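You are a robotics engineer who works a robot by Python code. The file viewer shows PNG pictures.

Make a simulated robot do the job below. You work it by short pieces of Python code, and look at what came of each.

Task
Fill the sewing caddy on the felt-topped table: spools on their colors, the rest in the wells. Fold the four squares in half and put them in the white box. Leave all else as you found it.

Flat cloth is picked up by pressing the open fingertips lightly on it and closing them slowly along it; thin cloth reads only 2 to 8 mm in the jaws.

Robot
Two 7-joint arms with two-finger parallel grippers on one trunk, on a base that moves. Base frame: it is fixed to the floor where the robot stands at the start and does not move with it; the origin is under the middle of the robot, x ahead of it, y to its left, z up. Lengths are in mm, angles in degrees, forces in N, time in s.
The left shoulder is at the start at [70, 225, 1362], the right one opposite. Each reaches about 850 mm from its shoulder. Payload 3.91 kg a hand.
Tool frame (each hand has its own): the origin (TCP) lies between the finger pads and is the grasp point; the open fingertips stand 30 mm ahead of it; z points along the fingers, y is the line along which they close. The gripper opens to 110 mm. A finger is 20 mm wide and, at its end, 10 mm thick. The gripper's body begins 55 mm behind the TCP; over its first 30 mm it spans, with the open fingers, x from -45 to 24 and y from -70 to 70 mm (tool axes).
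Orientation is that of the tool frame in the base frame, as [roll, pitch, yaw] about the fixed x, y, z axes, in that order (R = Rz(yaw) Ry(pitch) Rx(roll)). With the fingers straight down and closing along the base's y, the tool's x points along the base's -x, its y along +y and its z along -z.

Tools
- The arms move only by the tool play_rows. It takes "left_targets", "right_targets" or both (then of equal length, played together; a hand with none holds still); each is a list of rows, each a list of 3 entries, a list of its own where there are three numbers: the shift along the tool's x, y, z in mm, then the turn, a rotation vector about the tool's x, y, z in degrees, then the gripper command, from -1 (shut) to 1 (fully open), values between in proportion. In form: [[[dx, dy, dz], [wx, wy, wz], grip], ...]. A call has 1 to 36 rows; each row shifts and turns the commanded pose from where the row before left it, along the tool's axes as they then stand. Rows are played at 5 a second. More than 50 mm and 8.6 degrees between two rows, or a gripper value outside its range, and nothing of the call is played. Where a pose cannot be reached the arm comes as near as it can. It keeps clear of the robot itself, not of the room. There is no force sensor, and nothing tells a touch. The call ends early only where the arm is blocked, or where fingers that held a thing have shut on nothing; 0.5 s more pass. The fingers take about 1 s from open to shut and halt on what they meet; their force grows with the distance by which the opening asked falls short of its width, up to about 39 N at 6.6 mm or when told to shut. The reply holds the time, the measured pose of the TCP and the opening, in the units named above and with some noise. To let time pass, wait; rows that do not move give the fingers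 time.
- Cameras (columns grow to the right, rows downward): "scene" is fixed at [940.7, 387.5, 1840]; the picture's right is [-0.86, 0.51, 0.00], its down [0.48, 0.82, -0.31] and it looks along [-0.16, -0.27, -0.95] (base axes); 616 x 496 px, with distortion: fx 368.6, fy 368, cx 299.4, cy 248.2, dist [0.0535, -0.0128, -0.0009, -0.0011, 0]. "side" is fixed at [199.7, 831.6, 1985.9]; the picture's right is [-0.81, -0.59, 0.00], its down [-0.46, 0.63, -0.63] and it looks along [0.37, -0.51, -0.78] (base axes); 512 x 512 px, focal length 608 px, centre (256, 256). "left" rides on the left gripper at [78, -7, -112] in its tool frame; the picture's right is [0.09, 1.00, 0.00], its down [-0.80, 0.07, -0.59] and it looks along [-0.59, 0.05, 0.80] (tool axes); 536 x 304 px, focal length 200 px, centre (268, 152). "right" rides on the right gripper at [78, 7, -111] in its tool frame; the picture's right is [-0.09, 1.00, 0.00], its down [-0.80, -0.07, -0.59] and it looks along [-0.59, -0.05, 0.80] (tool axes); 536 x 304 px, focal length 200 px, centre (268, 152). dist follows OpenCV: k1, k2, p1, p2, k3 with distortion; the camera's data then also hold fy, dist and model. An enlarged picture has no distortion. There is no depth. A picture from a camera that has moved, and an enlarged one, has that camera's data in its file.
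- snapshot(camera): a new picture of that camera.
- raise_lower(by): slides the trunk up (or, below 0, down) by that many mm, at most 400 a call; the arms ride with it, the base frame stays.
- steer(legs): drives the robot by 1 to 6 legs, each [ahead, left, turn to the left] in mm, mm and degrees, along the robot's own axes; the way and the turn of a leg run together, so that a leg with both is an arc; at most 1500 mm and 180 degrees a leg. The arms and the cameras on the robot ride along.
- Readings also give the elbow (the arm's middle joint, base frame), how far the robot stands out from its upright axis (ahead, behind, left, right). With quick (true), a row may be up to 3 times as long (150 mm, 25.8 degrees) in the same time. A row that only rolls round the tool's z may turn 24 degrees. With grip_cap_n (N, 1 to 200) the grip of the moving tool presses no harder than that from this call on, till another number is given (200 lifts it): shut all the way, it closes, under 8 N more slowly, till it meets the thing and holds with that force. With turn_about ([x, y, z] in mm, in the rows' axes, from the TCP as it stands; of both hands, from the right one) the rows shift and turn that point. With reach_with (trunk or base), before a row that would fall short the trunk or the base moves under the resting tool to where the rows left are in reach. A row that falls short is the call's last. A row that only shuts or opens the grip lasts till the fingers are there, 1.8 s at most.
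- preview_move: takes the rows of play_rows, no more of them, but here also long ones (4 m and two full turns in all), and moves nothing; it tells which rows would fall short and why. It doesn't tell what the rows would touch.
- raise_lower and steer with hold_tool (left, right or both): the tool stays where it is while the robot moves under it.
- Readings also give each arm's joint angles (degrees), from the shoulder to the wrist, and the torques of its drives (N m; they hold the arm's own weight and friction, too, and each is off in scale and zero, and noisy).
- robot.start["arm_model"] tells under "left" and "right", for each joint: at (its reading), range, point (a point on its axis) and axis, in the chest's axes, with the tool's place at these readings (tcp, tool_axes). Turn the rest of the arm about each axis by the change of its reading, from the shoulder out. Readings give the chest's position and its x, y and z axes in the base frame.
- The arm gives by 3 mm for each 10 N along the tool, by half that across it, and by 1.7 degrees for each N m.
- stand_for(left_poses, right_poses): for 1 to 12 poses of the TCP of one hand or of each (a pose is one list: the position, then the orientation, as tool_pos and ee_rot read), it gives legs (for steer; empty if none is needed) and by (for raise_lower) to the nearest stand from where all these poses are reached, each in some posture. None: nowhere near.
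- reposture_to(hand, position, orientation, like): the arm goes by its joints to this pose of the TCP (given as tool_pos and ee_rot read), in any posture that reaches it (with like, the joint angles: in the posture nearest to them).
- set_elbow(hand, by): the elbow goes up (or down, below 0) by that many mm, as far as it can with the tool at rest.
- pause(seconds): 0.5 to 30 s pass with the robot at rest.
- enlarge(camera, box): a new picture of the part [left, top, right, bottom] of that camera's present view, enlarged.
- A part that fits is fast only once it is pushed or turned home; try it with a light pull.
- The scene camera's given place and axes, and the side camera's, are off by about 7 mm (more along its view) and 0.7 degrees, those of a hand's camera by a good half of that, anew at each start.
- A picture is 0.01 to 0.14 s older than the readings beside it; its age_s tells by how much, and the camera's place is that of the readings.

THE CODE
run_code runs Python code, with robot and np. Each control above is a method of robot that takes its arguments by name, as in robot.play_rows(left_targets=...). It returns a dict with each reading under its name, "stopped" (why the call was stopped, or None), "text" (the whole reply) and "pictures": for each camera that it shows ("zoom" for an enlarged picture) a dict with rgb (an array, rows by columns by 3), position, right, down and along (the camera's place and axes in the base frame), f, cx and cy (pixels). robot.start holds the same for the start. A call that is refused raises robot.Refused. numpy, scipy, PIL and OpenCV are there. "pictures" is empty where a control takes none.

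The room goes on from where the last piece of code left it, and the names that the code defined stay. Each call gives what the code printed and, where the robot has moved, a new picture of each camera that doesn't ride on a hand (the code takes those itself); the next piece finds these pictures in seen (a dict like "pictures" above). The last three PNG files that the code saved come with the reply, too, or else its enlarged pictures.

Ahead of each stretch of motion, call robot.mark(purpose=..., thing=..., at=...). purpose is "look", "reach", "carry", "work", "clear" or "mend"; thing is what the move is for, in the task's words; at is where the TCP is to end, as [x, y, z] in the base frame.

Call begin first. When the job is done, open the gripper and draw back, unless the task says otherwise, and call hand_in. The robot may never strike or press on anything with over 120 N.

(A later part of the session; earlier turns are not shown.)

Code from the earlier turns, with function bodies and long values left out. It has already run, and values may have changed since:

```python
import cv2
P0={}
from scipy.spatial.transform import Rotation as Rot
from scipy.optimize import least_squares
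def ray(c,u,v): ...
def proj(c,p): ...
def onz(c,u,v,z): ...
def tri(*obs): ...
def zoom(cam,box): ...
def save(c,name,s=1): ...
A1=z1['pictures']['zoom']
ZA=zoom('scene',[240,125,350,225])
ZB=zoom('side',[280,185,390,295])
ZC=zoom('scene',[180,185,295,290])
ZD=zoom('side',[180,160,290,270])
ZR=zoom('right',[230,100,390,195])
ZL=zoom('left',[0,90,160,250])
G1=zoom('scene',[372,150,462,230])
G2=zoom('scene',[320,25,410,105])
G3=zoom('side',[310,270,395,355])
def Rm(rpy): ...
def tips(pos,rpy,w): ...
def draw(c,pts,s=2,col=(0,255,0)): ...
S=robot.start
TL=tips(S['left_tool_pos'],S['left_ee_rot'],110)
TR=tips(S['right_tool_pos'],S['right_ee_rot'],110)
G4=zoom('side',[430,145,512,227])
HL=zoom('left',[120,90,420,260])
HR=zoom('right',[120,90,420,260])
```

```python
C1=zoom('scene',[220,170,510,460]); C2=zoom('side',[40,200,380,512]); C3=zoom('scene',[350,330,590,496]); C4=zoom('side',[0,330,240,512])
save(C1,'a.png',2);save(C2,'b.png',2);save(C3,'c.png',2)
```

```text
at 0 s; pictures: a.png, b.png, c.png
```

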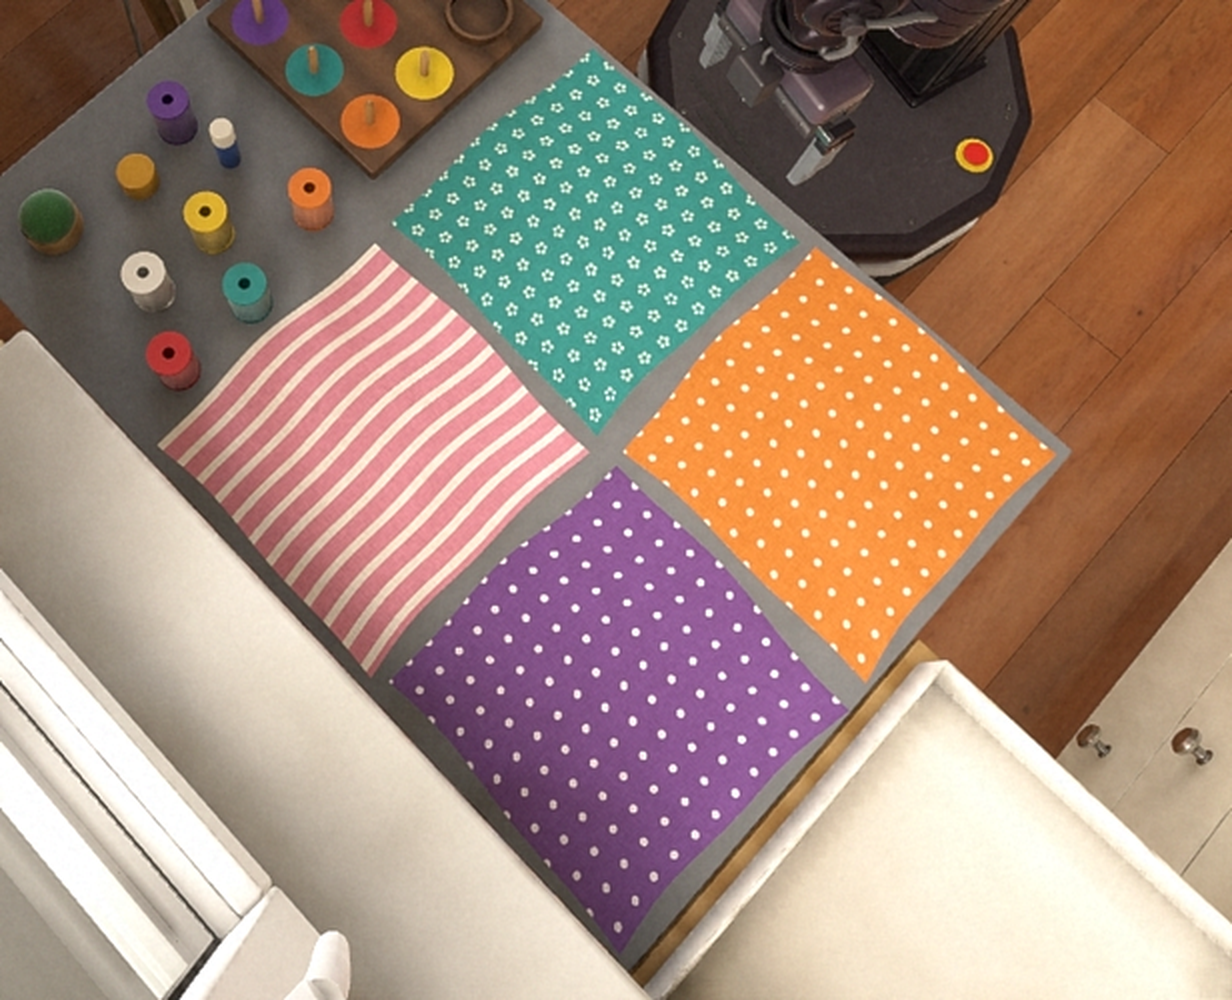

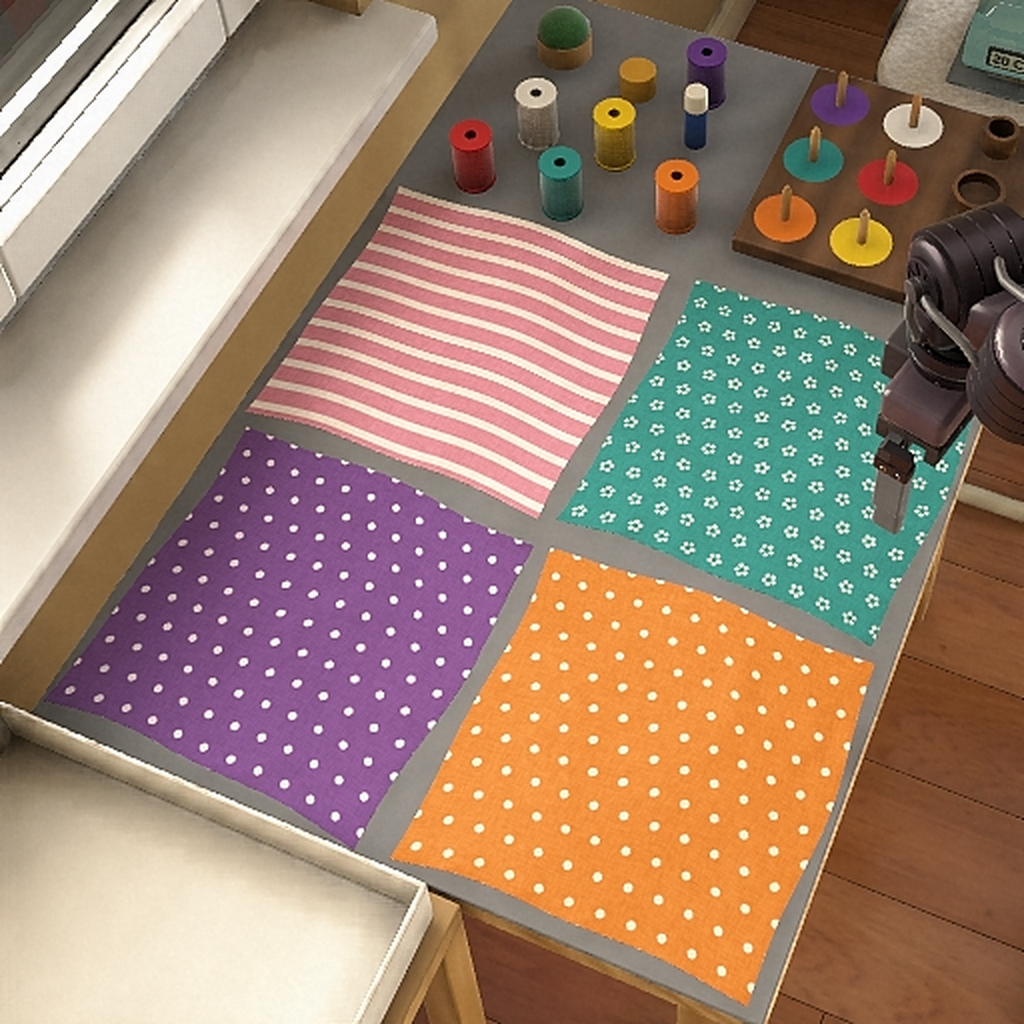

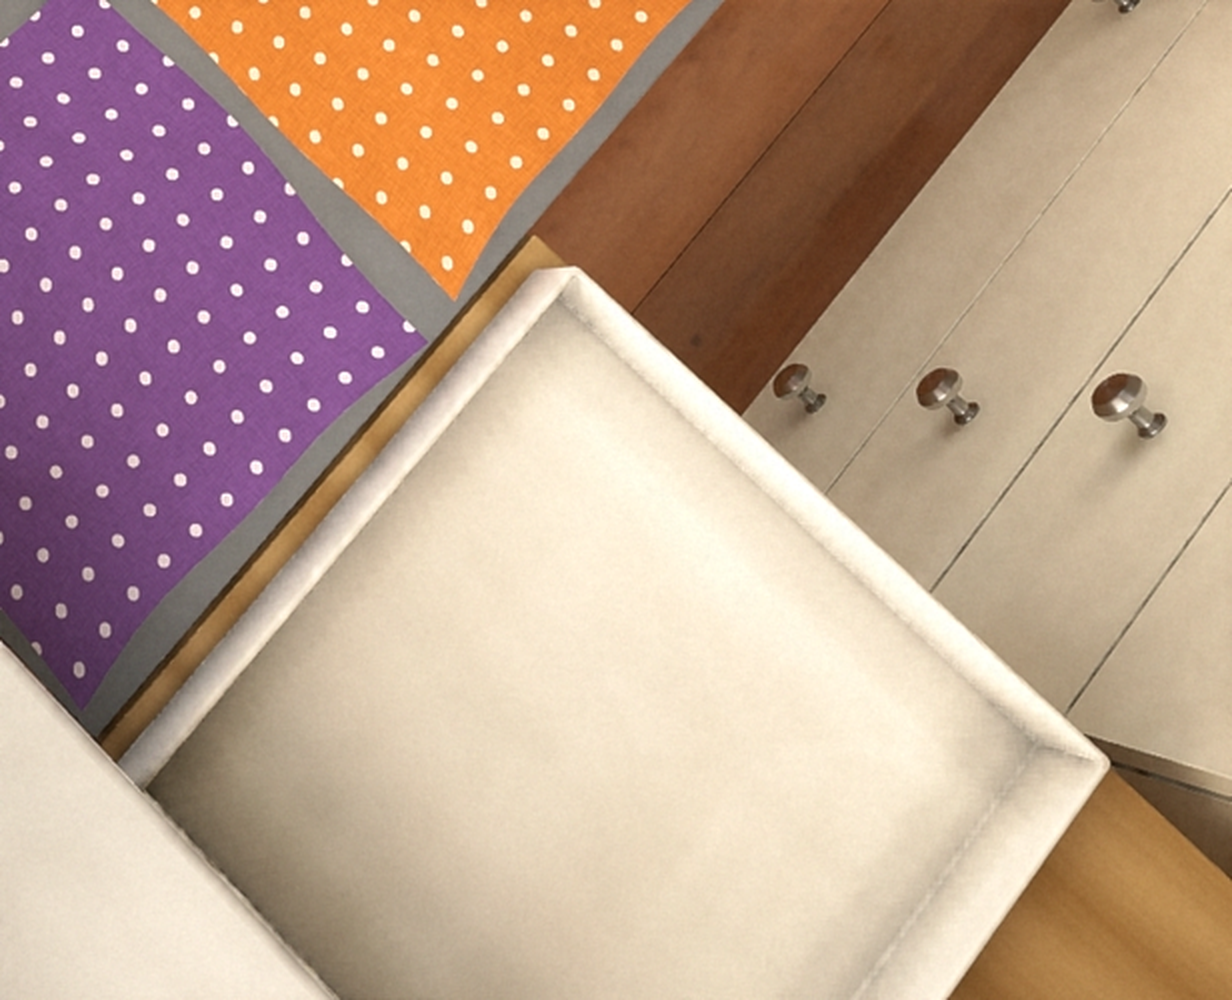

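```python
from scipy.ndimage import map_coordinates, gaussian_filter
CAMS=['scene','side','left','right']
CORR={c:np.zeros(6) for c in CAMS}
def fix(c,name,corr=None):
    k=CORR[name] if corr is None else corr
    A=np.array([c['right'],c['down'],c['along']],float).T
    U,_,Vt=np.linalg.svd(A);A=U@Vt
    o=dict(c); o['position']=np.array(c['position'],float)+A@k[:3]
    B=A@Rot.from_rotvec(np.radians(k[3:])).as_matrix()
    o['right'],o['down'],o['along']=B.T
    return o
def fitcircle(c,ctr,r,span=2.5,arc=None,n=120,show=None):
    # c: corrected cam; fits a level circle at height ctr[2]; returns centre, radius, rms
    img=gaussian_filter(c['rgb'].astype(float),(0.7,0.7,0)); ctr=np.array(ctr,float)
    for it in range(2):
        th=np.linspace(0,2*np.pi,n,endpoint=False) if arc is None else np.radians(np.linspace(arc[0],arc[1],n))
        rr=r+np.linspace(-span,span,41); pts=[]
        for t in th:
            d=np.array([np.cos(t),np.sin(t),0]); uv=proj(c,ctr+rr[:,None]*d)-0.5
            if uv.min()<1 or uv[:,0].max()>img.shape[1]-2 or uv[:,1].max()>img.shape[0]-2: continue
            pr=np.stack([map_coordinates(img[...,k],[uv[:,1],uv[:,0]],order=1) for k in range(3)],-1)
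            g=np.linalg.norm(np.gradient(pr,axis=0),axis=1); g=gaussian_filter(g,1.5); i=g.argmax()
            if i in(0,40): continue
            pts.append((ctr+rr[i]*d)[:2])
        pts=np.array(pts)
        s=least_squares(lambda q:np.linalg.norm(pts-q[:2],axis=1)-q[2],[ctr[0],ctr[1],r],loss='cauchy',f_scale=0.2)
        ctr[:2]=s.x[:2]; r=s.x[2]; span=max(span*0.6,1.0)
    return ctr,r,float(np.median(abs(s.fun))),len(pts)
POSES={'L0':(np.array(S['left_tool_pos']),Rm(S['left_ee_rot']),110.),'R0':(np.array(S['right_tool_pos']),Rm(S['right_ee_rot']),110.)}
OBS=[]  # (pic,cam,pose of cam,point,u,v,sigma mm)
def ob(pic,cam,pt,u,v,s=1,sig=0.5,pose=None): OBS.append([pic,cam,pose,pt,u/s,v/s,sig])
def rail(p,sx,i): return ('rail',p,sx,i)
for i,uv in zip((0,1,2,3),[(355,349),(413,424),(559,615),(620,694)]): ob(G1,'scene',rail('L0',-1,i),*uv,2,0.4)
for i,uv in zip((0,2,3),[(391,172),(586,407),(645,477)]): ob(G2,'scene',rail('R0',-1,i),*uv,2,0.4)
for sx,sy,uv in [(-1,-1,(280,495)),(1,-1,(351,455)),(-1,1,(571,884))]: ob(G1,'scene',('tip','L0',sx,sy),*uv,2,0.7)
for sx,sy,uv in [(-1,-1,(372,475)),(1,-1,(444,440)),(-1,1,(650,824))]: ob(G2,'scene',('tip','R0',sx,sy),*uv,2,0.7)
ob(G2,'scene',('fs','R0',-1,1),776,588,2,.4);ob(G2,'scene',('fs','R0',1,1),822,566,2,.4)
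ob(G3,'side',('fs','L0',-1,1),208.5,519,1.5,.4);ob(G3,'side',('fs','L0',1,1),252.5,545.5,1.5,.4)
ob(G4,'side',('fs','R0',-1,1),1024-768,497.5,1.5,.4);ob(G4,'side',('fs','R0',1,1),1071-768,519.5,1.5,.4)
ob(G4,'side',rail('R0',1,3),1213-768,438,1.5,.7);ob(G4,'side',rail('R0',1,2),1255-768,383,1.5,.7)
ob(G3,'side',rail('L0',1,3),393,467,1.5,.7);ob(G3,'side',rail('L0',1,2),443,404,1.5,.7)
for i,uv in enumerate([(80,366),(297,377),(794,404),(986,414)]): ob(HL,'left',rail('L0',1,i),*uv,2,0.2,'L0')
for i,uv in enumerate([(76,418),(279,406),(798,376),(1024,362)]): ob(HR,'right',rail('R0',1,i),*uv,2,0.2,'R0')
for sx,sy,uv in [(1,-1,(268,74)),(-1,-1,(278,155)),(1,1,(779,117)),(-1,1,(755,188))]: ob(HL,'left',('tip','L0',sx,sy),*uv,2,0.5,'L0')
for sx,sy,uv in [(1,-1,(282,111)),(-1,-1,(303,181)),(1,1,(803,68)),(-1,1,(791,147))]: ob(HR,'right',('tip','R0',sx,sy),*uv,2,0.5,'R0')
COL=['white','purple','red','teal','yellow','orange']
for k,a,b in zip(COL,[(435.5,373),(279.5,505),(592.5,514),(436,650),(754,660),(597.5,799.5)],[(588.5,267),(363,200),(510.5,441),(279.5,371),(428,625),(192,552)]):
    ob(ZA,'scene','disc_'+k,*a,2,.3);ob(ZB,'side','disc_'+k,*b,2,.3)
for k,a,b in zip(COL,[(429,303),(267,439),(589,449),(429,589),(756,599),(596,742)],[(604,169),(373,102),(526,344),(289,274),(442,529),(200,455)]):
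    ob(ZA,'scene','peg_'+k,*a,2,.5);ob(ZB,'side','peg_'+k,*b,2,.5)
for k,a,b in zip(COL,[(521.5,602.5),(589,129.5),(592,823),(799,633),(692,436.5),(977,371.5)],[(353,398),(882,272),(151,528),(427.5,613),(595.5,461),(789,654)]):
    ob(ZC,'scene','spool_'+k,*a,2,.3);ob(ZD,'side','spool_'+k,*b,2,.3)
ob(ZA,'scene','well_s',595,178,2,.4);ob(ZA,'scene','well_m',736,324,2,.4);ob(ZA,'scene','well_l',912,478,2,.4)
ob(ZB,'side','well_s',861,276,2,.4);ob(ZB,'side','well_m',792,460,2,.6)
ob(ZR,'right','well_s',287,470,2,.7,'R0');ob(ZR,'right','well_m',471,398,2,.7,'R0');ob(ZR,'right','well_l',709,336,2,1.5,'R0')
ob(ZR,'right','disc_yellow',746,474,2,1,'R0');ob(ZR,'right','t_nr',77,279,2,1,'R0');ob(ZA,'scene','t_nr',628,43,2,.7)
ob(ZR,'right','teal_nr',962,45,2,1,'R0');ob(ZL,'left','teal_nr',535,27,2,.7,'L0');ob(HL,'left','teal_nr',74,25,2,.7,'L0');ob(C1,'scene','teal_nr',591,49,2,1)
ob(ZL,'left','peg_white',107,482,2,1,'L0');ob(ZL,'left','peg_red',269,463,2,1,'L0');ob(ZL,'left','peg_purple',234,571,2,1,'L0')
ob(ZL,'left','disc_white',189,406,2,1.5,'L0')
for k,a,b in [('teal_fr',(392,221),(696,280)),('teal_fl',(597,435),(561,520)),('teal_nl',(799,240),(873,646)),('pink_nr',(375,244),(669,274)),('pink_fr',(159,445),(399,186)),('pink_fl',(370,677),(247,411)),('pink_nl',(588,453),(540,517)),
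  ('or_nr',(817,248),(874,663)),('or_fr',(624,452),(551,548)),('or_fl',(866,682),(391,859)),('or_nl',(1055,454),(750,1004)),('pu_nr',(616,465),(533,545)),('pu_fr',(390,681),(247,428)),('pu_fl',(623,954),(46,703)),('pu_nl',(848,708),(356,849))]:
    ob(C1,'scene',k,*a,2,1);ob(C2,'side',k,*b,2,1)
ob(P0['left'],'left','teal_nl',682,150,2,1.2,'L0');ob(P0['left'],'left','or_nr',703,136,2,1.2,'L0')
ob(P0['right'],'right','teal_nl',1067,135,2,3,'R0')
ob(ZD,'side','t_fr',320,57,2,.6);ob(A1,'scene','t_fr',53,320,1,1)
def group(n):
    if n.split('_')[0] in('disc','peg','spool'): return n.split('_')[0]
    if n.split('_')[0] in('teal','pink','or','pu'): return 'cloth'
    if n.startswith('t_'): return 'table'
    return None
W={};GZ={};TP=np.array([20,55,30,-62,6,15,-48.]);PE={}
def bundle(verbose=True):
    global TP
    names=sorted({o[3] for o in OBS if isinstance(o[3],str)}); gs=sorted({group(n) for n in names}-{None}); ps=sorted(POSES)
    for n in names:
        if n not in W:
            oo=[(fix(o[0],o[1]),o[4],o[5]) for o in OBS if o[3]==n]
            W[n]=tri(*oo)[0] if len(oo)>1 else onz(*oo[0],780)
    x0=np.concatenate([CORR[c] for c in CAMS]+[TP]+[W[n] for n in names]+[[GZ.get(g,780) for g in gs]]+[PE.get(p,np.zeros(6)) for p in ps])
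    dirs=[]
    for o in OBS:
        c=o[0];A=np.array([c['right'],c['down'],c['along']],float).T; d=np.linalg.solve(A,ray(c,o[4],o[5])[1]);U,_,Vt=np.linalg.svd(A)
        dirs.append((U@Vt,np.array(c['position'],float),d/d[2]))
    def unpack(x):
        i=24;co={c:x[6*j:6*j+6] for j,c in enumerate(CAMS)};tp=x[i:i+7];i+=7
        w={n:x[i+3*j:i+3*j+3] for j,n in enumerate(names)};i+=3*len(names)
        gz={g:x[i+j] for j,g in enumerate(gs)};i+=len(gs)
        pe={p:x[i+6*j:i+6*j+6] for j,p in enumerate(ps)}
        return co,tp,w,gz,pe
    def res(x):
        co,tp,w,gz,pe=unpack(x);r=[]
        RC={c:Rot.from_rotvec(np.radians(co[c][3:])).as_matrix() for c in CAMS}
        RP={p:Rot.from_rotvec(np.radians(pe[p][3:])).as_matrix() for p in ps}
        for o,(A,pos,d) in zip(OBS,dirs):
            pt=o[3]
            if isinstance(pt,str): P=w[pt]
            else:
                p0,R0,wd=POSES[pt[1]]
                if pt[0]=='rail': q=[pt[2]*tp[0],[-tp[1],-tp[2],tp[2],tp[1]][pt[3]],tp[3]]
                elif pt[0]=='fs': q=[pt[2]*tp[4],pt[3]*(wd/2+tp[5]),tp[6]]
                else: q=[pt[2]*10,pt[3]*wd/2,30]
                P=p0+pe[pt[1]][:3]+RP[pt[1]]@R0@np.array(q)
            if o[2] is not None:
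                p0=POSES[o[2]][0]; P=p0+RP[o[2]].T@(P-p0-pe[o[2]][:3])
            q=RC[o[1]].T@(A.T@(P-pos)-co[o[1]][:3])
            r+=list((q[:2]-d[:2]*q[2])/o[6]/np.linalg.norm(d))
        for c in CAMS:
            f=1 if c in('scene','side') else .6
            r+=list(co[c]/(f*np.array([5,5,9,.5,.5,.5])))
        for n in names:
            g=group(n)
            if g: r.append((w[n][2]-gz[g])/{'cloth':.8,'table':.3}.get(g,.15))
            if g=='peg' and 'disc_'+n[4:] in w: r+=list((w[n][:2]-w['disc_'+n[4:]][:2])/.1)
        if 'cloth' in gz: r.append((gz['cloth']-gz['table']-1.5)/1.5)
        for p in ps: r+=list(pe[p]/np.array([.6,.6,.6,.12,.12,.12]))
        return np.array(r)
    s=least_squares(res,x0,loss='soft_l1',f_scale=2,x_scale='jac',max_nfev=40)
    co,TP,w,gz,pe=unpack(s.x);CORR.update(co);W.update(w);GZ.update(gz);PE.update(pe)
    rr=s.fun[:2*len(OBS)].reshape(-1,2)
    print('rms',np.sqrt((rr**2).mean()));print(CORR,TP,GZ)
    for o,e in zip(OBS,rr):
        if np.abs(e).max()>2: print('  big',o[1],o[2],o[3],e*o[6])
    if verbose:
        for n in names: print(n,W[n])
        print(PE)
    return s
s=bundle()
```

```text
rms 2.96871354824597
{'scene': array([-0.01, -3.77,  1.95,  0.18, -0.02,  0.38]), 'side': array([-3.26,  0.24,  9.13, -0.05, -0.11, -0.2 ]), 'left': array([-0.2 , -1.96,  0.75,  0.66,  0.6 ,  0.49]), 'right': array([-2.15, -0.27,  4.07,  0.36, -0.29,  0.14])} [ 22.41  46.19  25.34 -61.87   5.64  16.59 -43.44] {'cloth': np.float64(769.4965917692705), 'disc': np.float64(777.3814178048465), 'peg': np.float64(819.346854751324), 'spool': np.float64(814.95833310631), 'table': np.float64(765.1546686887448)}
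  big scene None ('rail', 'R0', -1, 0) [0.84 0.09]
  big scene None ('rail', 'R0', -1, 2) [ 1.12 -0.02]
  big scene None ('rail', 'R0', -1, 3) [1.08 0.  ]
  big scene None ('tip', 'L0', -1, 1) [-0.62 -1.82]
  big scene None ('tip', 'R0', -1, 1) [ 0.12 -2.62]
  big scene None ('fs', 'R0', -1, 1) [-0.11  1.93]
  big scene None ('fs', 'R0', 1, 1) [-0.16  1.7 ]
  big side None ('fs', 'R0', -1, 1) [-0.39 -0.85]
  big side None ('fs', 'R0', 1, 1) [-0.34 -0.98]
  big side None ('rail', 'R0', 1, 3) [-0.64 -3.4 ]
  big side None ('rail', 'R0', 1, 2) [-1.57 -3.11]
  big side None ('rail', 'L0', 1, 3) [-0.62 -2.1 ]
  big side None ('rail', 'L0', 1, 2) [-0.87 -2.48]
  big left L0 ('tip', 'L0', -1, -1) [0.35 1.06]
  big right R0 ('tip', 'R0', -1, -1) [1.24 1.69]
  big scene None disc_white [4.14 6.57]
  big side None disc_white [-3.6   5.63]
  big scene None disc_red [-1.27 -0.13]
  big side None disc_red [1.1  0.45]
  big scene None disc_teal [-1.21 -0.4 ]
  big side None disc_teal [1.02 0.17]
  big scene None disc_yellow [-1.09  0.26]
  big side None disc_yellow [0.83 1.35]
  big scene None disc_orange [-0.92 -0.04]
  big side None disc_orange [0.85 0.93]
  big scene None peg_white [3.69 6.28]
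  big side None peg_white [-3.28  4.78]
  big side None peg_red [ 1.09 -0.38]
  big scene None peg_teal [-1.54 -1.07]
  big side None peg_teal [ 1.32 -0.79]
  big scene None peg_orange [-1.22 -0.42]
  big side None peg_orange [1.11 0.28]
  big scene None well_s [0.95 0.23]
  big side None well_s [-0.45 -2.03]
  big right R0 well_l [2.92 4.47]
  big right R0 disc_yellow [-6.51 -5.03]
  big scene None teal_nr [ 2.79 -0.65]
  big left L0 peg_white [ 4.7  -1.51]
  big left L0 peg_red [-1.81 -2.19]
  big left L0 disc_white [ 6.52 -2.06]
  big side None teal_fr [-0.13 -2.42]
  big side None teal_fl [-2.06 -1.04]
  big scene None pink_nr [ 2.21 -0.84]
  big side None pink_fl [-2.44 -1.23]
  big side None pink_nl [-2.88 -0.73]
  big side None pu_fl [-2.21 -0.06]
  big side None t_fr [-0.32 -2.39]
  big scene None t_fr [4.35 0.22]
disc_orange [705.03 -50.91 777.4 ]
disc_purple [ 739.82 -192.5   777.39]
disc_red [ 655.45 -138.58  777.35]
disc_teal [ 722.56 -122.61  777.3 ]
disc_white [ 672.25 -199.6   777.68]
disc_yellow [638.14 -66.81 777.51]
or_fl [612.93 566.51 769.71]
or_fr [673.58 316.51 769.41]
or_nl [366.29 502.29 769.77]
or_nr [427.41 253.39 769.61]
peg_orange [705.03 -50.9  819.34]
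peg_purple [ 739.82 -192.48  819.3 ]
peg_red [ 655.45 -138.57  819.29]
peg_teal [ 722.55 -122.62  819.26]
peg_white [ 672.25 -199.57  819.54]
peg_yellow [638.14 -66.3  819.38]
pink_fl [946.36 361.93 769.2 ]
pink_fr [1004.23  111.43  769.25]
pink_nl [698.67 301.14 769.19]
pink_nr [756.88  50.98 769.07]
pu_fl [885.51 627.03 769.6 ]
pu_fr [934.51 373.02 769.2 ]
pu_nl [636.72 575.04 769.59]
pu_nr [685.75 322.32 769.47]
spool_orange [789.46  -8.31 815.02]
spool_purple [ 854.37 -144.66  814.93]
spool_red [960.72  58.77 814.96]
spool_teal [878.65  38.33 815.  ]
spool_white [946.64 -14.01 814.93]
spool_yellow [876.06 -35.07 814.96]
t_fr [1080.63 -162.1   765.04]
t_nr [ 548.43 -293.05  765.11]
teal_fl [683.76 292.96 769.12]
teal_fr [734.17  41.06 769.22]
teal_nl [435.96 241.   769.44]
teal_nr [485.89 -10.85 768.08]
well_l [568.26 -84.68 802.22]
well_m [ 584.63 -163.15  797.02]
well_s [ 599.44 -226.05  808.81]
{'L0': array([-3.7 , -0.18, -8.49,  0.36,  0.06, -0.02]), 'R0': array([-4.68, -2.27, -7.29,  0.13,  0.06,  0.24])}
at 0 s; pictures: none, as the robot has not moved
```

```python
import inspect,scipy.optimize as so
_ls=so.least_squares
def least_squares(f,x0,**k):
    if 'max_nfev' in k:
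        s=_ls(f,x0,method='lm')
        return _ls(f,s.x,loss='soft_l1',f_scale=2,x_scale='jac',max_nfev=30)
    return _ls(f,x0,**k)
s=bundle()
```

```text
rms 0.45079326348426724
{'scene': array([ 2.09,  1.48,  4.51,  0.61, -0.13,  0.25]), 'side': array([-1.15, -1.15, 10.99,  0.26, -0.3 , -0.38]), 'left': array([-0.19, -2.73,  0.56,  0.11,  0.6 ,  0.18]), 'right': array([-2.84, -0.81,  3.91, -0.07,  0.07,  0.01])} [ 22.99  45.76  25.1  -62.51   5.58  16.61 -47.34] {'cloth': np.float64(779.7334172401221), 'disc': np.float64(798.6664222840756), 'peg': np.float64(838.4536359755253), 'spool': np.float64(834.3577554598966), 'table': np.float64(777.8866732457866)}
disc_orange [707.54 -44.6  798.66]
disc_purple [ 741.94 -184.2   798.66]
disc_red [ 658.86 -130.73  798.66]
disc_teal [ 724.8  -114.42  798.68]
disc_white [ 675.97 -200.35  798.65]
disc_yellow [641.75 -60.85 798.68]
or_fl [614.94 561.49 779.7 ]
or_fr [675.78 314.06 779.85]
or_nl [370.6  497.17 779.69]
or_nr [431.93 250.71 779.94]
peg_orange [707.53 -44.59 838.46]
peg_purple [ 741.95 -184.19  838.45]
peg_red [ 658.87 -130.73  838.45]
peg_teal [ 724.8  -114.4   838.44]
peg_white [ 675.96 -200.35  838.46]
peg_yellow [641.76 -60.85 838.46]
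pink_fl [945.76 359.74 779.69]
pink_fr [1004.14  111.89  780.1 ]
pink_nl [700.47 298.66 779.58]
pink_nr [759.29  50.83 779.74]
pu_fl [884.53 622.22 779.7 ]
pu_fr [934.13 370.82 779.69]
pu_nl [638.48 569.99 779.59]
pu_nr [687.84 319.87 779.92]
spool_orange [790.47  -3.06 834.36]
spool_purple [ 854.83 -137.25  834.35]
spool_red [958.78  63.71 834.36]
spool_teal [878.13  43.22 834.36]
spool_white [945.19  -8.06 834.36]
spool_yellow [875.82 -29.1  834.35]
t_fr [1082.1  -158.54  777.89]
t_nr [ 552.   -289.39  777.87]
teal_fl [685.93 290.58 779.51]
teal_fr [736.59  41.37 779.86]
teal_nl [440.39 238.62 779.84]
teal_nr [491.29 -11.08 779.45]
well_l [569.69 -84.68 810.07]
well_m [ 588.41 -160.26  810.7 ]
well_s [ 603.54 -222.29  822.43]
{'L0': array([-0.03, -0.3 ,  0.2 ,  0.03,  0.02,  0.01]), 'R0': array([ 0.02,  0.29, -0.15,  0.  ,  0.01, -0.02])}
at 0 s; pictures: none, as the robot has not moved
```

```python
fA,fB,fC,fD=fix(ZA,'scene'),fix(ZB,'side'),fix(ZC,'scene'),fix(ZD,'side')
for k in COL:
    print(k,'disc',fitcircle(fA,W['disc_'+k],24)[:3],fitcircle(fB,W['disc_'+k],24)[:3])
for k in COL:
    print(k,'hole',fitcircle(fC,W['spool_'+k],4.5,1.5)[:3],fitcircle(fD,W['spool_'+k],4.5,1.5)[:3],'top',fitcircle(fC,W['spool_'+k],16.5,1.5)[1])
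for k,ri,ro in (('s',10.5,14.5),('m',17.5,21.5),('l',25,29)):
    print(k,fitcircle(fA,W['well_'+k],ri,1.8),fitcircle(fA,W['well_'+k],ro,1.8))
# peg width
print('peg d',np.linalg.norm(onz(fB,350/2,200/2,801)-onz(fB,379/2,203/2,801)))
print('glue top',tri((fC,736/2,207/2),(fD,849/2,395/2)),'wax top',tri((fC,502/2,326/2),(fD,668/2,329/2)),'cushion ball',tri((fC,259/2,451/2),(fD,441/2,208/2)))
f3,f4,f1,f2=fix(C3,'scene'),fix(C4,'side'),fix(C1,'scene'),fix(C2,'side')
print('box rim near right',tri((f3,577/2,268/2),(f2,427/2,884/2)))
print('side table corner',tri((f3,535/2,236/2),(f2,460/2,903/2)))
print('sill corner',tri((fC,197/2,762/2),(fD,35/2,160/2)))
save(C4,'a.png',2)
save(zoom('side',[0,60,260,400]),'b.png',2)
save(zoom('scene',[60,170,400,496]),'c.png',2)
```

```text
white disc (array([ 676.16, -200.49,  798.65]), np.float64(26.024810486508134), 0.06960049677257274) (array([ 675.93, -200.31,  798.65]), np.float64(25.993414820978263), 0.07495046264076777)
purple disc (array([ 742.  , -184.23,  798.66]), np.float64(25.98674932004214), 0.07528719773737436) (array([ 741.79, -183.99,  798.66]), np.float64(25.968593068215014), 0.07039330766371421)
red disc (array([ 658.93, -130.73,  798.66]), np.float64(25.999199574110882), 0.07334726155922588) (array([ 658.78, -130.54,  798.66]), np.float64(25.955101285917603), 0.06801806138396316)
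teal disc (array([ 724.81, -114.47,  798.68]), np.float64(25.991351895052155), 0.07012698452631483) (array([ 724.61, -114.25,  798.68]), np.float64(25.965640512939643), 0.07322949611869944)
yellow disc (array([641.67, -60.94, 798.68]), np.float64(25.992754575314898), 0.06176005842801757) (array([641.61, -60.77, 798.68]), np.float64(25.967075543861146), 0.07324665211162795)
orange disc (array([707.54, -44.73, 798.66]), np.float64(25.968584224423314), 0.06409311027702635) (array([707.48, -44.49, 798.66]), np.float64(25.958042858652032), 0.07753620932501093)
white hole (array([945.19,  -7.9 , 834.36]), np.float64(4.96348160363478), 0.055387174203304745) (array([944.93,  -7.84, 834.36]), np.float64(4.994055675899648), 0.06100474947405532) top 18.026362402119428
purple hole (array([ 855.01, -137.12,  834.35]), np.float64(4.936039095869323), 0.05328086501030471) (array([ 854.66, -137.05,  834.35]), np.float64(5.022845659089648), 0.07691694488583556) top 17.893619851821022
red hole (array([958.76,  63.76, 834.36]), np.float64(4.99368942827818), 0.05346747993050016) (array([958.53,  63.81, 834.36]), np.float64(4.976661543695973), 0.06459829544074758) top 17.94339816175448
teal hole (array([878.18,  43.34, 834.36]), np.float64(5.019133165450802), 0.054350519924139196) (array([878.01,  43.38, 834.36]), np.float64(4.998382387497377), 0.05817610996331535) top 17.90717603302398
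yellow hole (array([875.92, -29.01, 834.35]), np.float64(4.973947222570889), 0.058033516325370016) (array([875.63, -29.04, 834.35]), np.float64(5.021666340545042), 0.05675163294857555) top 17.9942071301624
orange hole (array([790.49,  -2.99, 834.36]), np.float64(4.98469164744134), 0.058278295893129606) (array([790.34,  -2.94, 834.36]), np.float64(5.037608303878683), 0.08652386509984211) top 17.96354740832513
s (array([ 603.46, -222.52,  822.43]), np.float64(11.233212637959314), 0.05525133999095733, 120) (array([ 603.44, -222.39,  822.43]), np.float64(15.442325974215251), 0.07633721338539878, 120)
m (array([ 588.23, -160.32,  810.7 ]), np.float64(18.238485503143227), 0.05943436358485776, 120) (array([ 588.25, -160.3 ,  810.7 ]), np.float64(22.413172713832424), 0.08138234186366233, 120)
l (array([569.34, -85.07, 810.07]), np.float64(26.2137098964972), 0.07410064030784014, 120) (array([569.34, -85.08, 810.07]), np.float64(30.43115955097139), 0.075863461420548, 120)
peg d 8.337918246607673
glue top (array([828.98, -85.19, 843.24]), [0.5, 0.5]) wax top (array([ 908.12, -105.8 ,  804.75]), [0.1, 0.1]) cushion ball (array([ 993.35, -107.52,  803.29]), [0.1, 0.1])
box rim near right (array([569.12, 571.94, 830.17]), [0.6, 0.6])
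side table corner (array([559.4 , 557.41, 779.91]), [0.5, 0.5])
sill corner (array([1045.72,    5.18,  879.19]), [0.1, 0.1])
at 0 s; pictures: a.png, b.png, c.png
```

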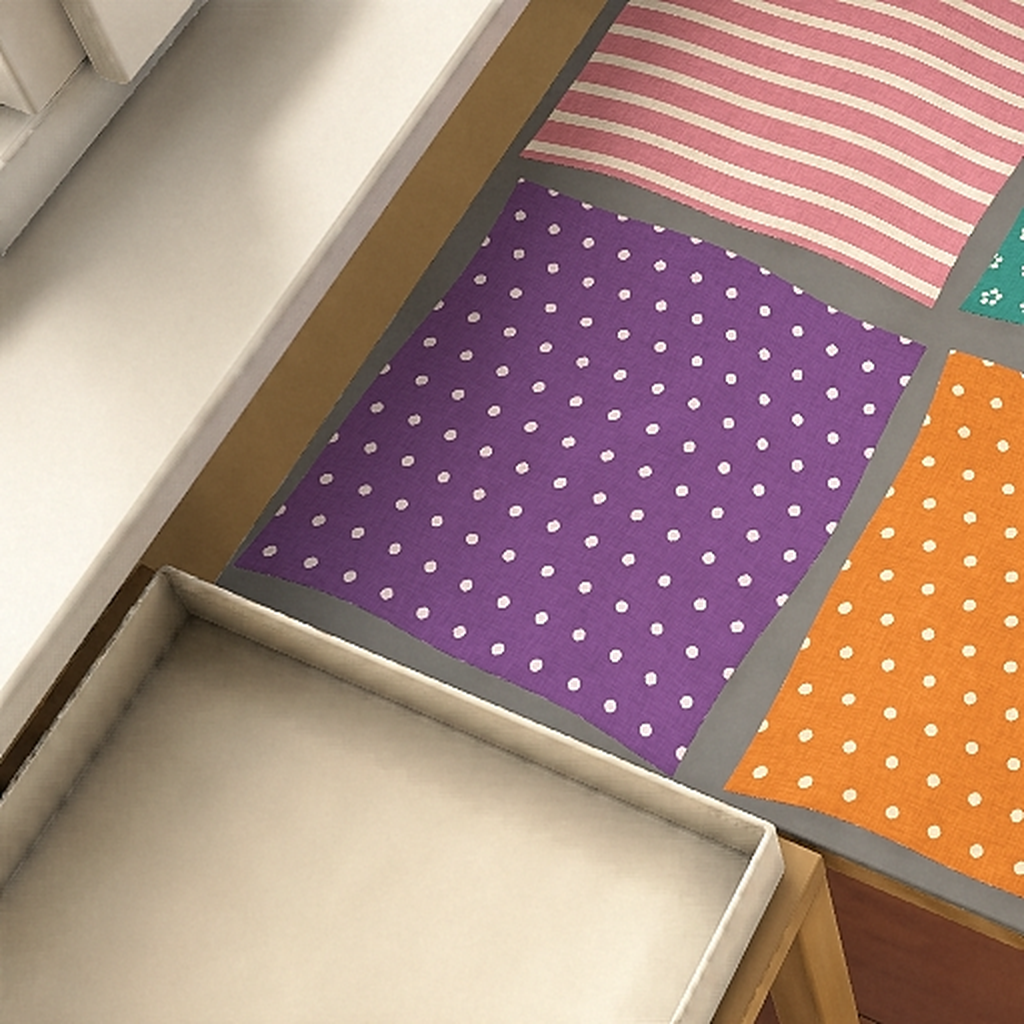

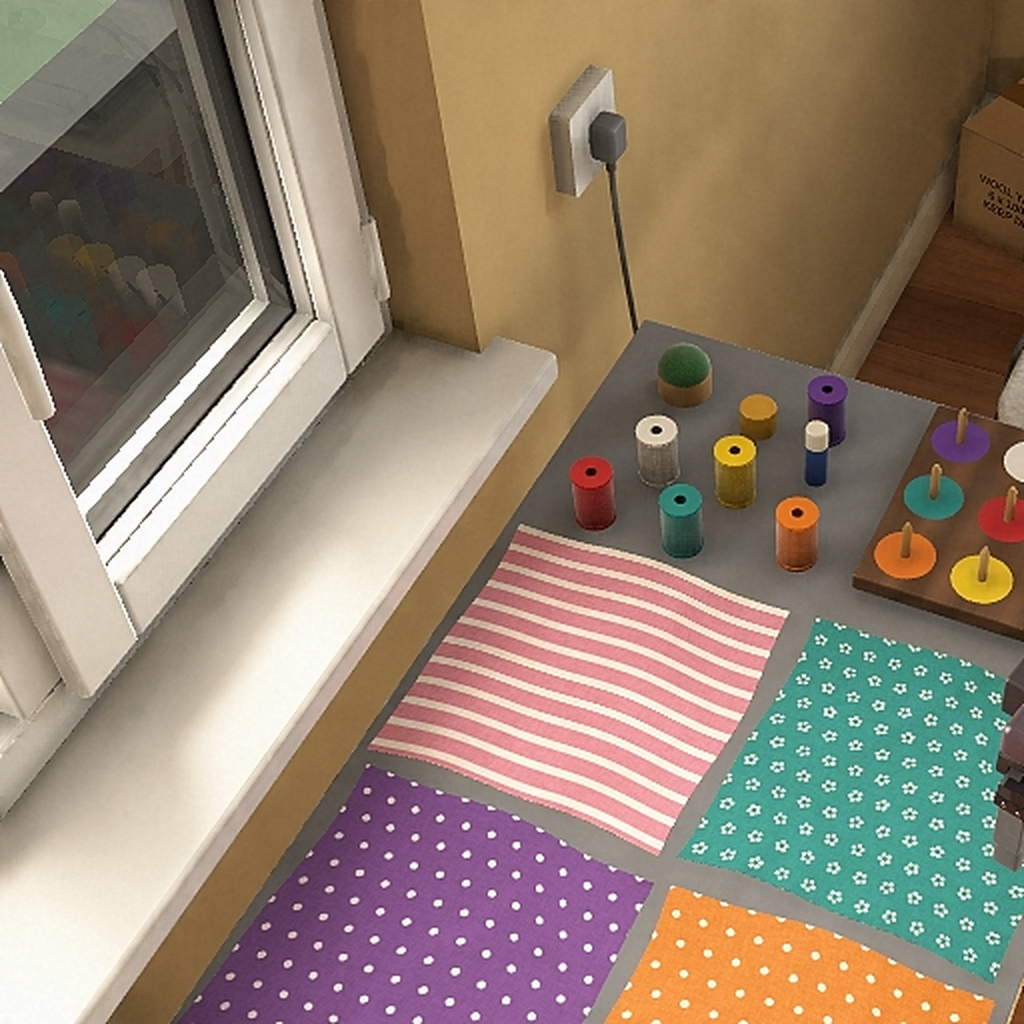

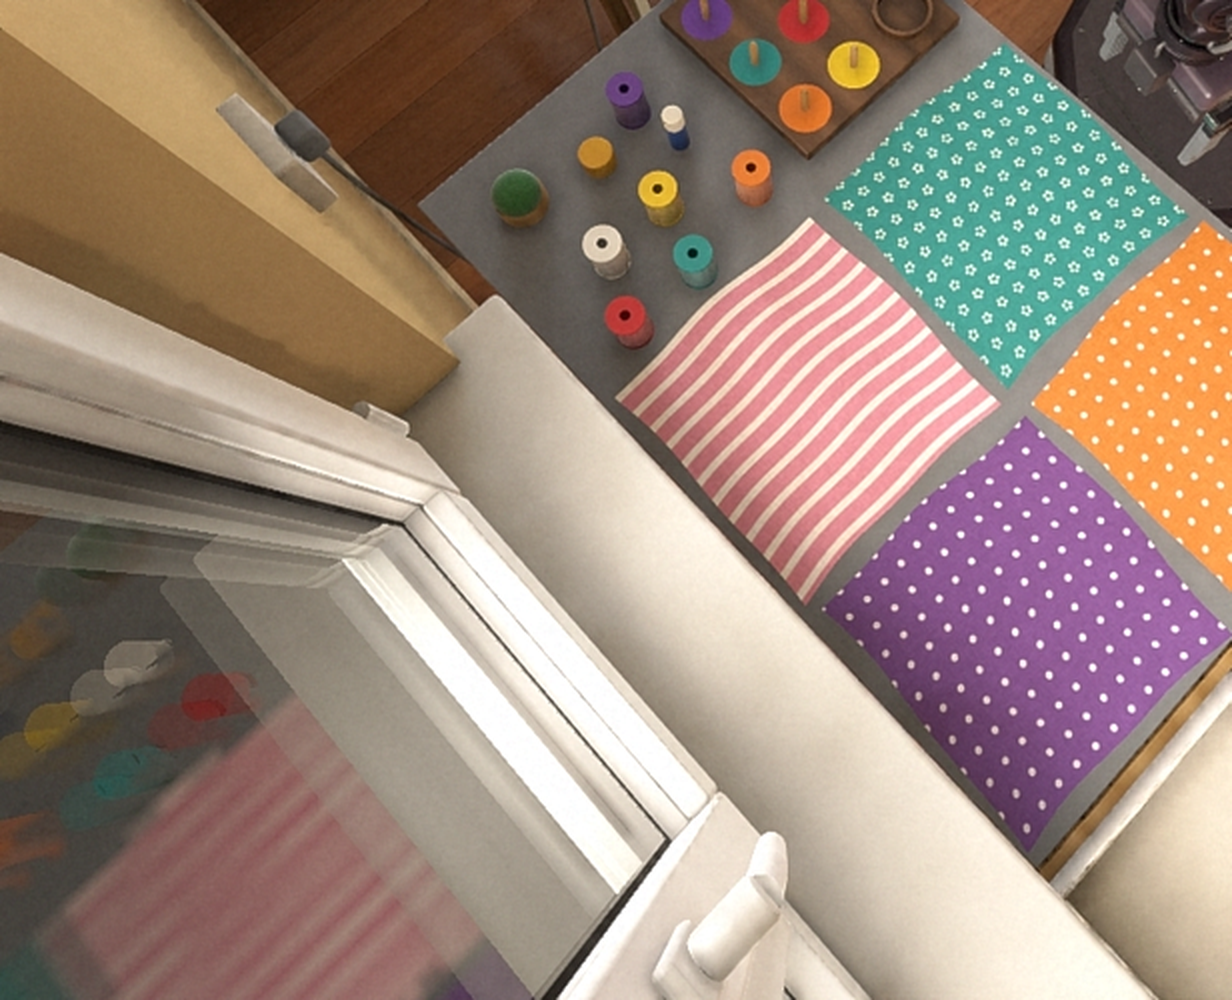

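```python
TH=np.degrees(np.arctan2(*(W['t_fr']-W['t_nr'])[[1,0]])); print(TH)
RT=Rot.from_euler('z',TH,degrees=True).as_matrix(); OT=np.array([W['t_nr'][0],W['t_nr'][1],0])
def toT(p): return (np.array(p,float)-OT)@RT
def frT(q): return np.array(q,float)@RT.T+OT
for n in W: print(n,toT(W[n]))
print('robot',toT([0,0,0]))
print('wax',[fitcircle(f,[908.1,-105.8,803.5],16,1.5,arc=a) for f,a in((fC,(200,340)),(fD,(230,380)))])
for nm,c,u,v,z in [('box nr',f3,577,268,830),('box nl',f3,1110,763,830),('box fr',f4,160,567,830),('box floor nr',f3,562,302,783),('box floor nl',f3,1036,745,783),('box floor fr',f4,189,615,783),('sidetable nr',f3,535,236,780),('table nl',f1,1071,452,779),('sill',f1,650,998,879),('sill',f1,25,333,879),
   ('dresser floor',f3,745,413,0),('dresser floor',f3,1070,0,0)]:
    print(nm,toT(onz(c,u/2,v/2,z)))
fs,fd=fix(P0['scene'],'scene'),fix(P0['side'],'side'); fr0,fl0=fix(P0['right'],'right'),fix(P0['left'],'left')
p=tri((fA,130/2,251/2),(fB,690/2,130/2));print('iron mat corner',toT(p[0]),p[1]); zb=p[0][2]
for u,v in [(637,200),(620,228),(490,328),(455,322),(620,165)]: print('board',toT(onz(fs,u/2,v/2,zb)))
p=tri((fs,536/2,153/2),(fix(G4,'side'),(815-768)/1.5,145/1.5));print('iron button',toT(p[0]),p[1])
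print('legs',toT(onz(fr0,540/2,128/2,0)),toT(onz(fl0,372/2,97/2,0)),toT(onz(fl0,677/2,45/2,0)),toT(onz(fr0,825/2,28/2,0)),toT(onz(fr0,848/2,98/2,0)))
print('ironing feet',toT(onz(fr0,441/2,58/2,0)),toT(onz(fr0,503/2,205/2,0)), 'rack', toT(onz(fr0,303/2,8/2,0)),toT(onz(fr0,345/2,88/2,0)))
print('dresser',toT(onz(fs,1143/2,575/2,0)),toT(onz(fs,1112/2,535/2,0)),toT(onz(fl0,893/2,60/2,0)),toT(onz(fl0,910/2,2/2,0)))
save(zoom('scene',[400,150,616,496]),'a.png',2)
save(zoom('side',[290,290,512,512]),'b.png',2)
save(zoom('left',[130,0,536,120]),'c.png',2)
```

```text
13.866063376841607
disc_orange [209.67 200.39 798.66]
disc_purple [209.62  56.61 798.66]
disc_red [141.78 128.43 798.66]
disc_teal [209.71 128.47 798.68]
disc_white [141.7   56.74 798.65]
disc_yellow [141.91 200.38 798.68]
or_fl [265.02 811.01 779.7 ]
or_fr [264.8  556.21 779.85]
or_nl [ 12.39 807.12 779.69]
or_nr [ 12.87 553.14 779.94]
peg_orange [209.67 200.39 838.46]
peg_purple [209.63  56.61 838.45]
peg_red [141.78 128.43 838.45]
peg_teal [209.71 128.48 838.44]
peg_white [141.7   56.74 838.46]
peg_yellow [141.92 200.37 838.46]
pink_fl [537.86 535.85 779.69]
pink_fr [535.13 281.23 780.1 ]
pink_nl [285.07 535.33 779.58]
pink_nr [282.79 280.63 779.74]
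pu_fl [541.32 805.35 779.7 ]
pu_fr [529.22 549.39 779.69]
pu_nl [289.92 813.62 779.59]
pu_nr [277.9  558.96 779.92]
spool_orange [300.14 220.84 834.36]
spool_purple [330.47  75.14 834.35]
spool_red [479.55 245.32 834.36]
spool_teal [396.34 244.76 834.36]
spool_white [449.16 178.91 834.36]
spool_yellow [376.77 175.11 834.35]
t_fr [546.02  -0.   777.89]
t_nr [  0.     0.   777.87]
teal_fl [269.03 530.97 779.51]
teal_fr [258.48 276.88 779.86]
teal_nl [ 18.19 539.38 779.84]
teal_nr [  7.77 284.76 779.45]
well_l [ 66.23 194.51 810.07]
well_m [ 66.3  116.65 810.7 ]
well_s [ 66.13  52.8  822.43]
robot [-466.56  413.25    0.  ]
wax [(array([ 908.41, -106.22,  803.5 ]), np.float64(16.865505248056902), 0.06956911765389862, 120), (array([ 908.95, -107.1 ,  803.5 ]), np.float64(16.440372825276526), 0.09480942479751953, 120)]
box nr [223.41 832.6  830.  ]
box nl [ 223.7  1137.33  830.  ]
box fr [549.58 833.46 830.  ]
box floor nr [227.59 849.97 783.  ]
box floor nl [ 227.65 1134.89  783.  ]
box floor fr [546.83 835.5  783.  ]
sidetable nr [210.53 820.7  780.  ]
table nl [  1.87 815.87 779.  ]
sill [547.68 812.61 879.  ]
sill [550.62 169.64 879.  ]
dresser floor [ -43.7  1232.31    0.  ]
dresser floor [-559.28 1230.1     0.  ]
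iron mat corner [ 147.33 -103.32  701.31] [0.1, 0.1]
board [-187.37  -73.75  701.31]
board [-121.2   -52.47  701.31]
board [188.69 -65.28 701.31]
board [ 224.37 -117.05  701.31]
board [-221.22 -152.02  701.31]
iron button [ -39.05 -171.15  856.2 ] [3.1, 3.1]
legs [37.33 67.04  0.  ] [42.81 71.84  0.  ] [ 46.77 764.06   0.  ] [ 45.6  767.98   0.  ] [224.87 835.56   0.  ]
ironing feet [-191.94 -109.46    0.  ] [ 205.95 -106.18    0.  ] rack [-382.1  -362.76    0.  ] [-212.24 -368.24   -0.  ]
dresser [-705.02 1215.      0.  ] [-740.69 1105.86    0.  ] [ 148.52 1242.36    0.  ] [  43.66 1238.85    0.  ]
at 0 s; pictures: a.png, b.png, c.png
```

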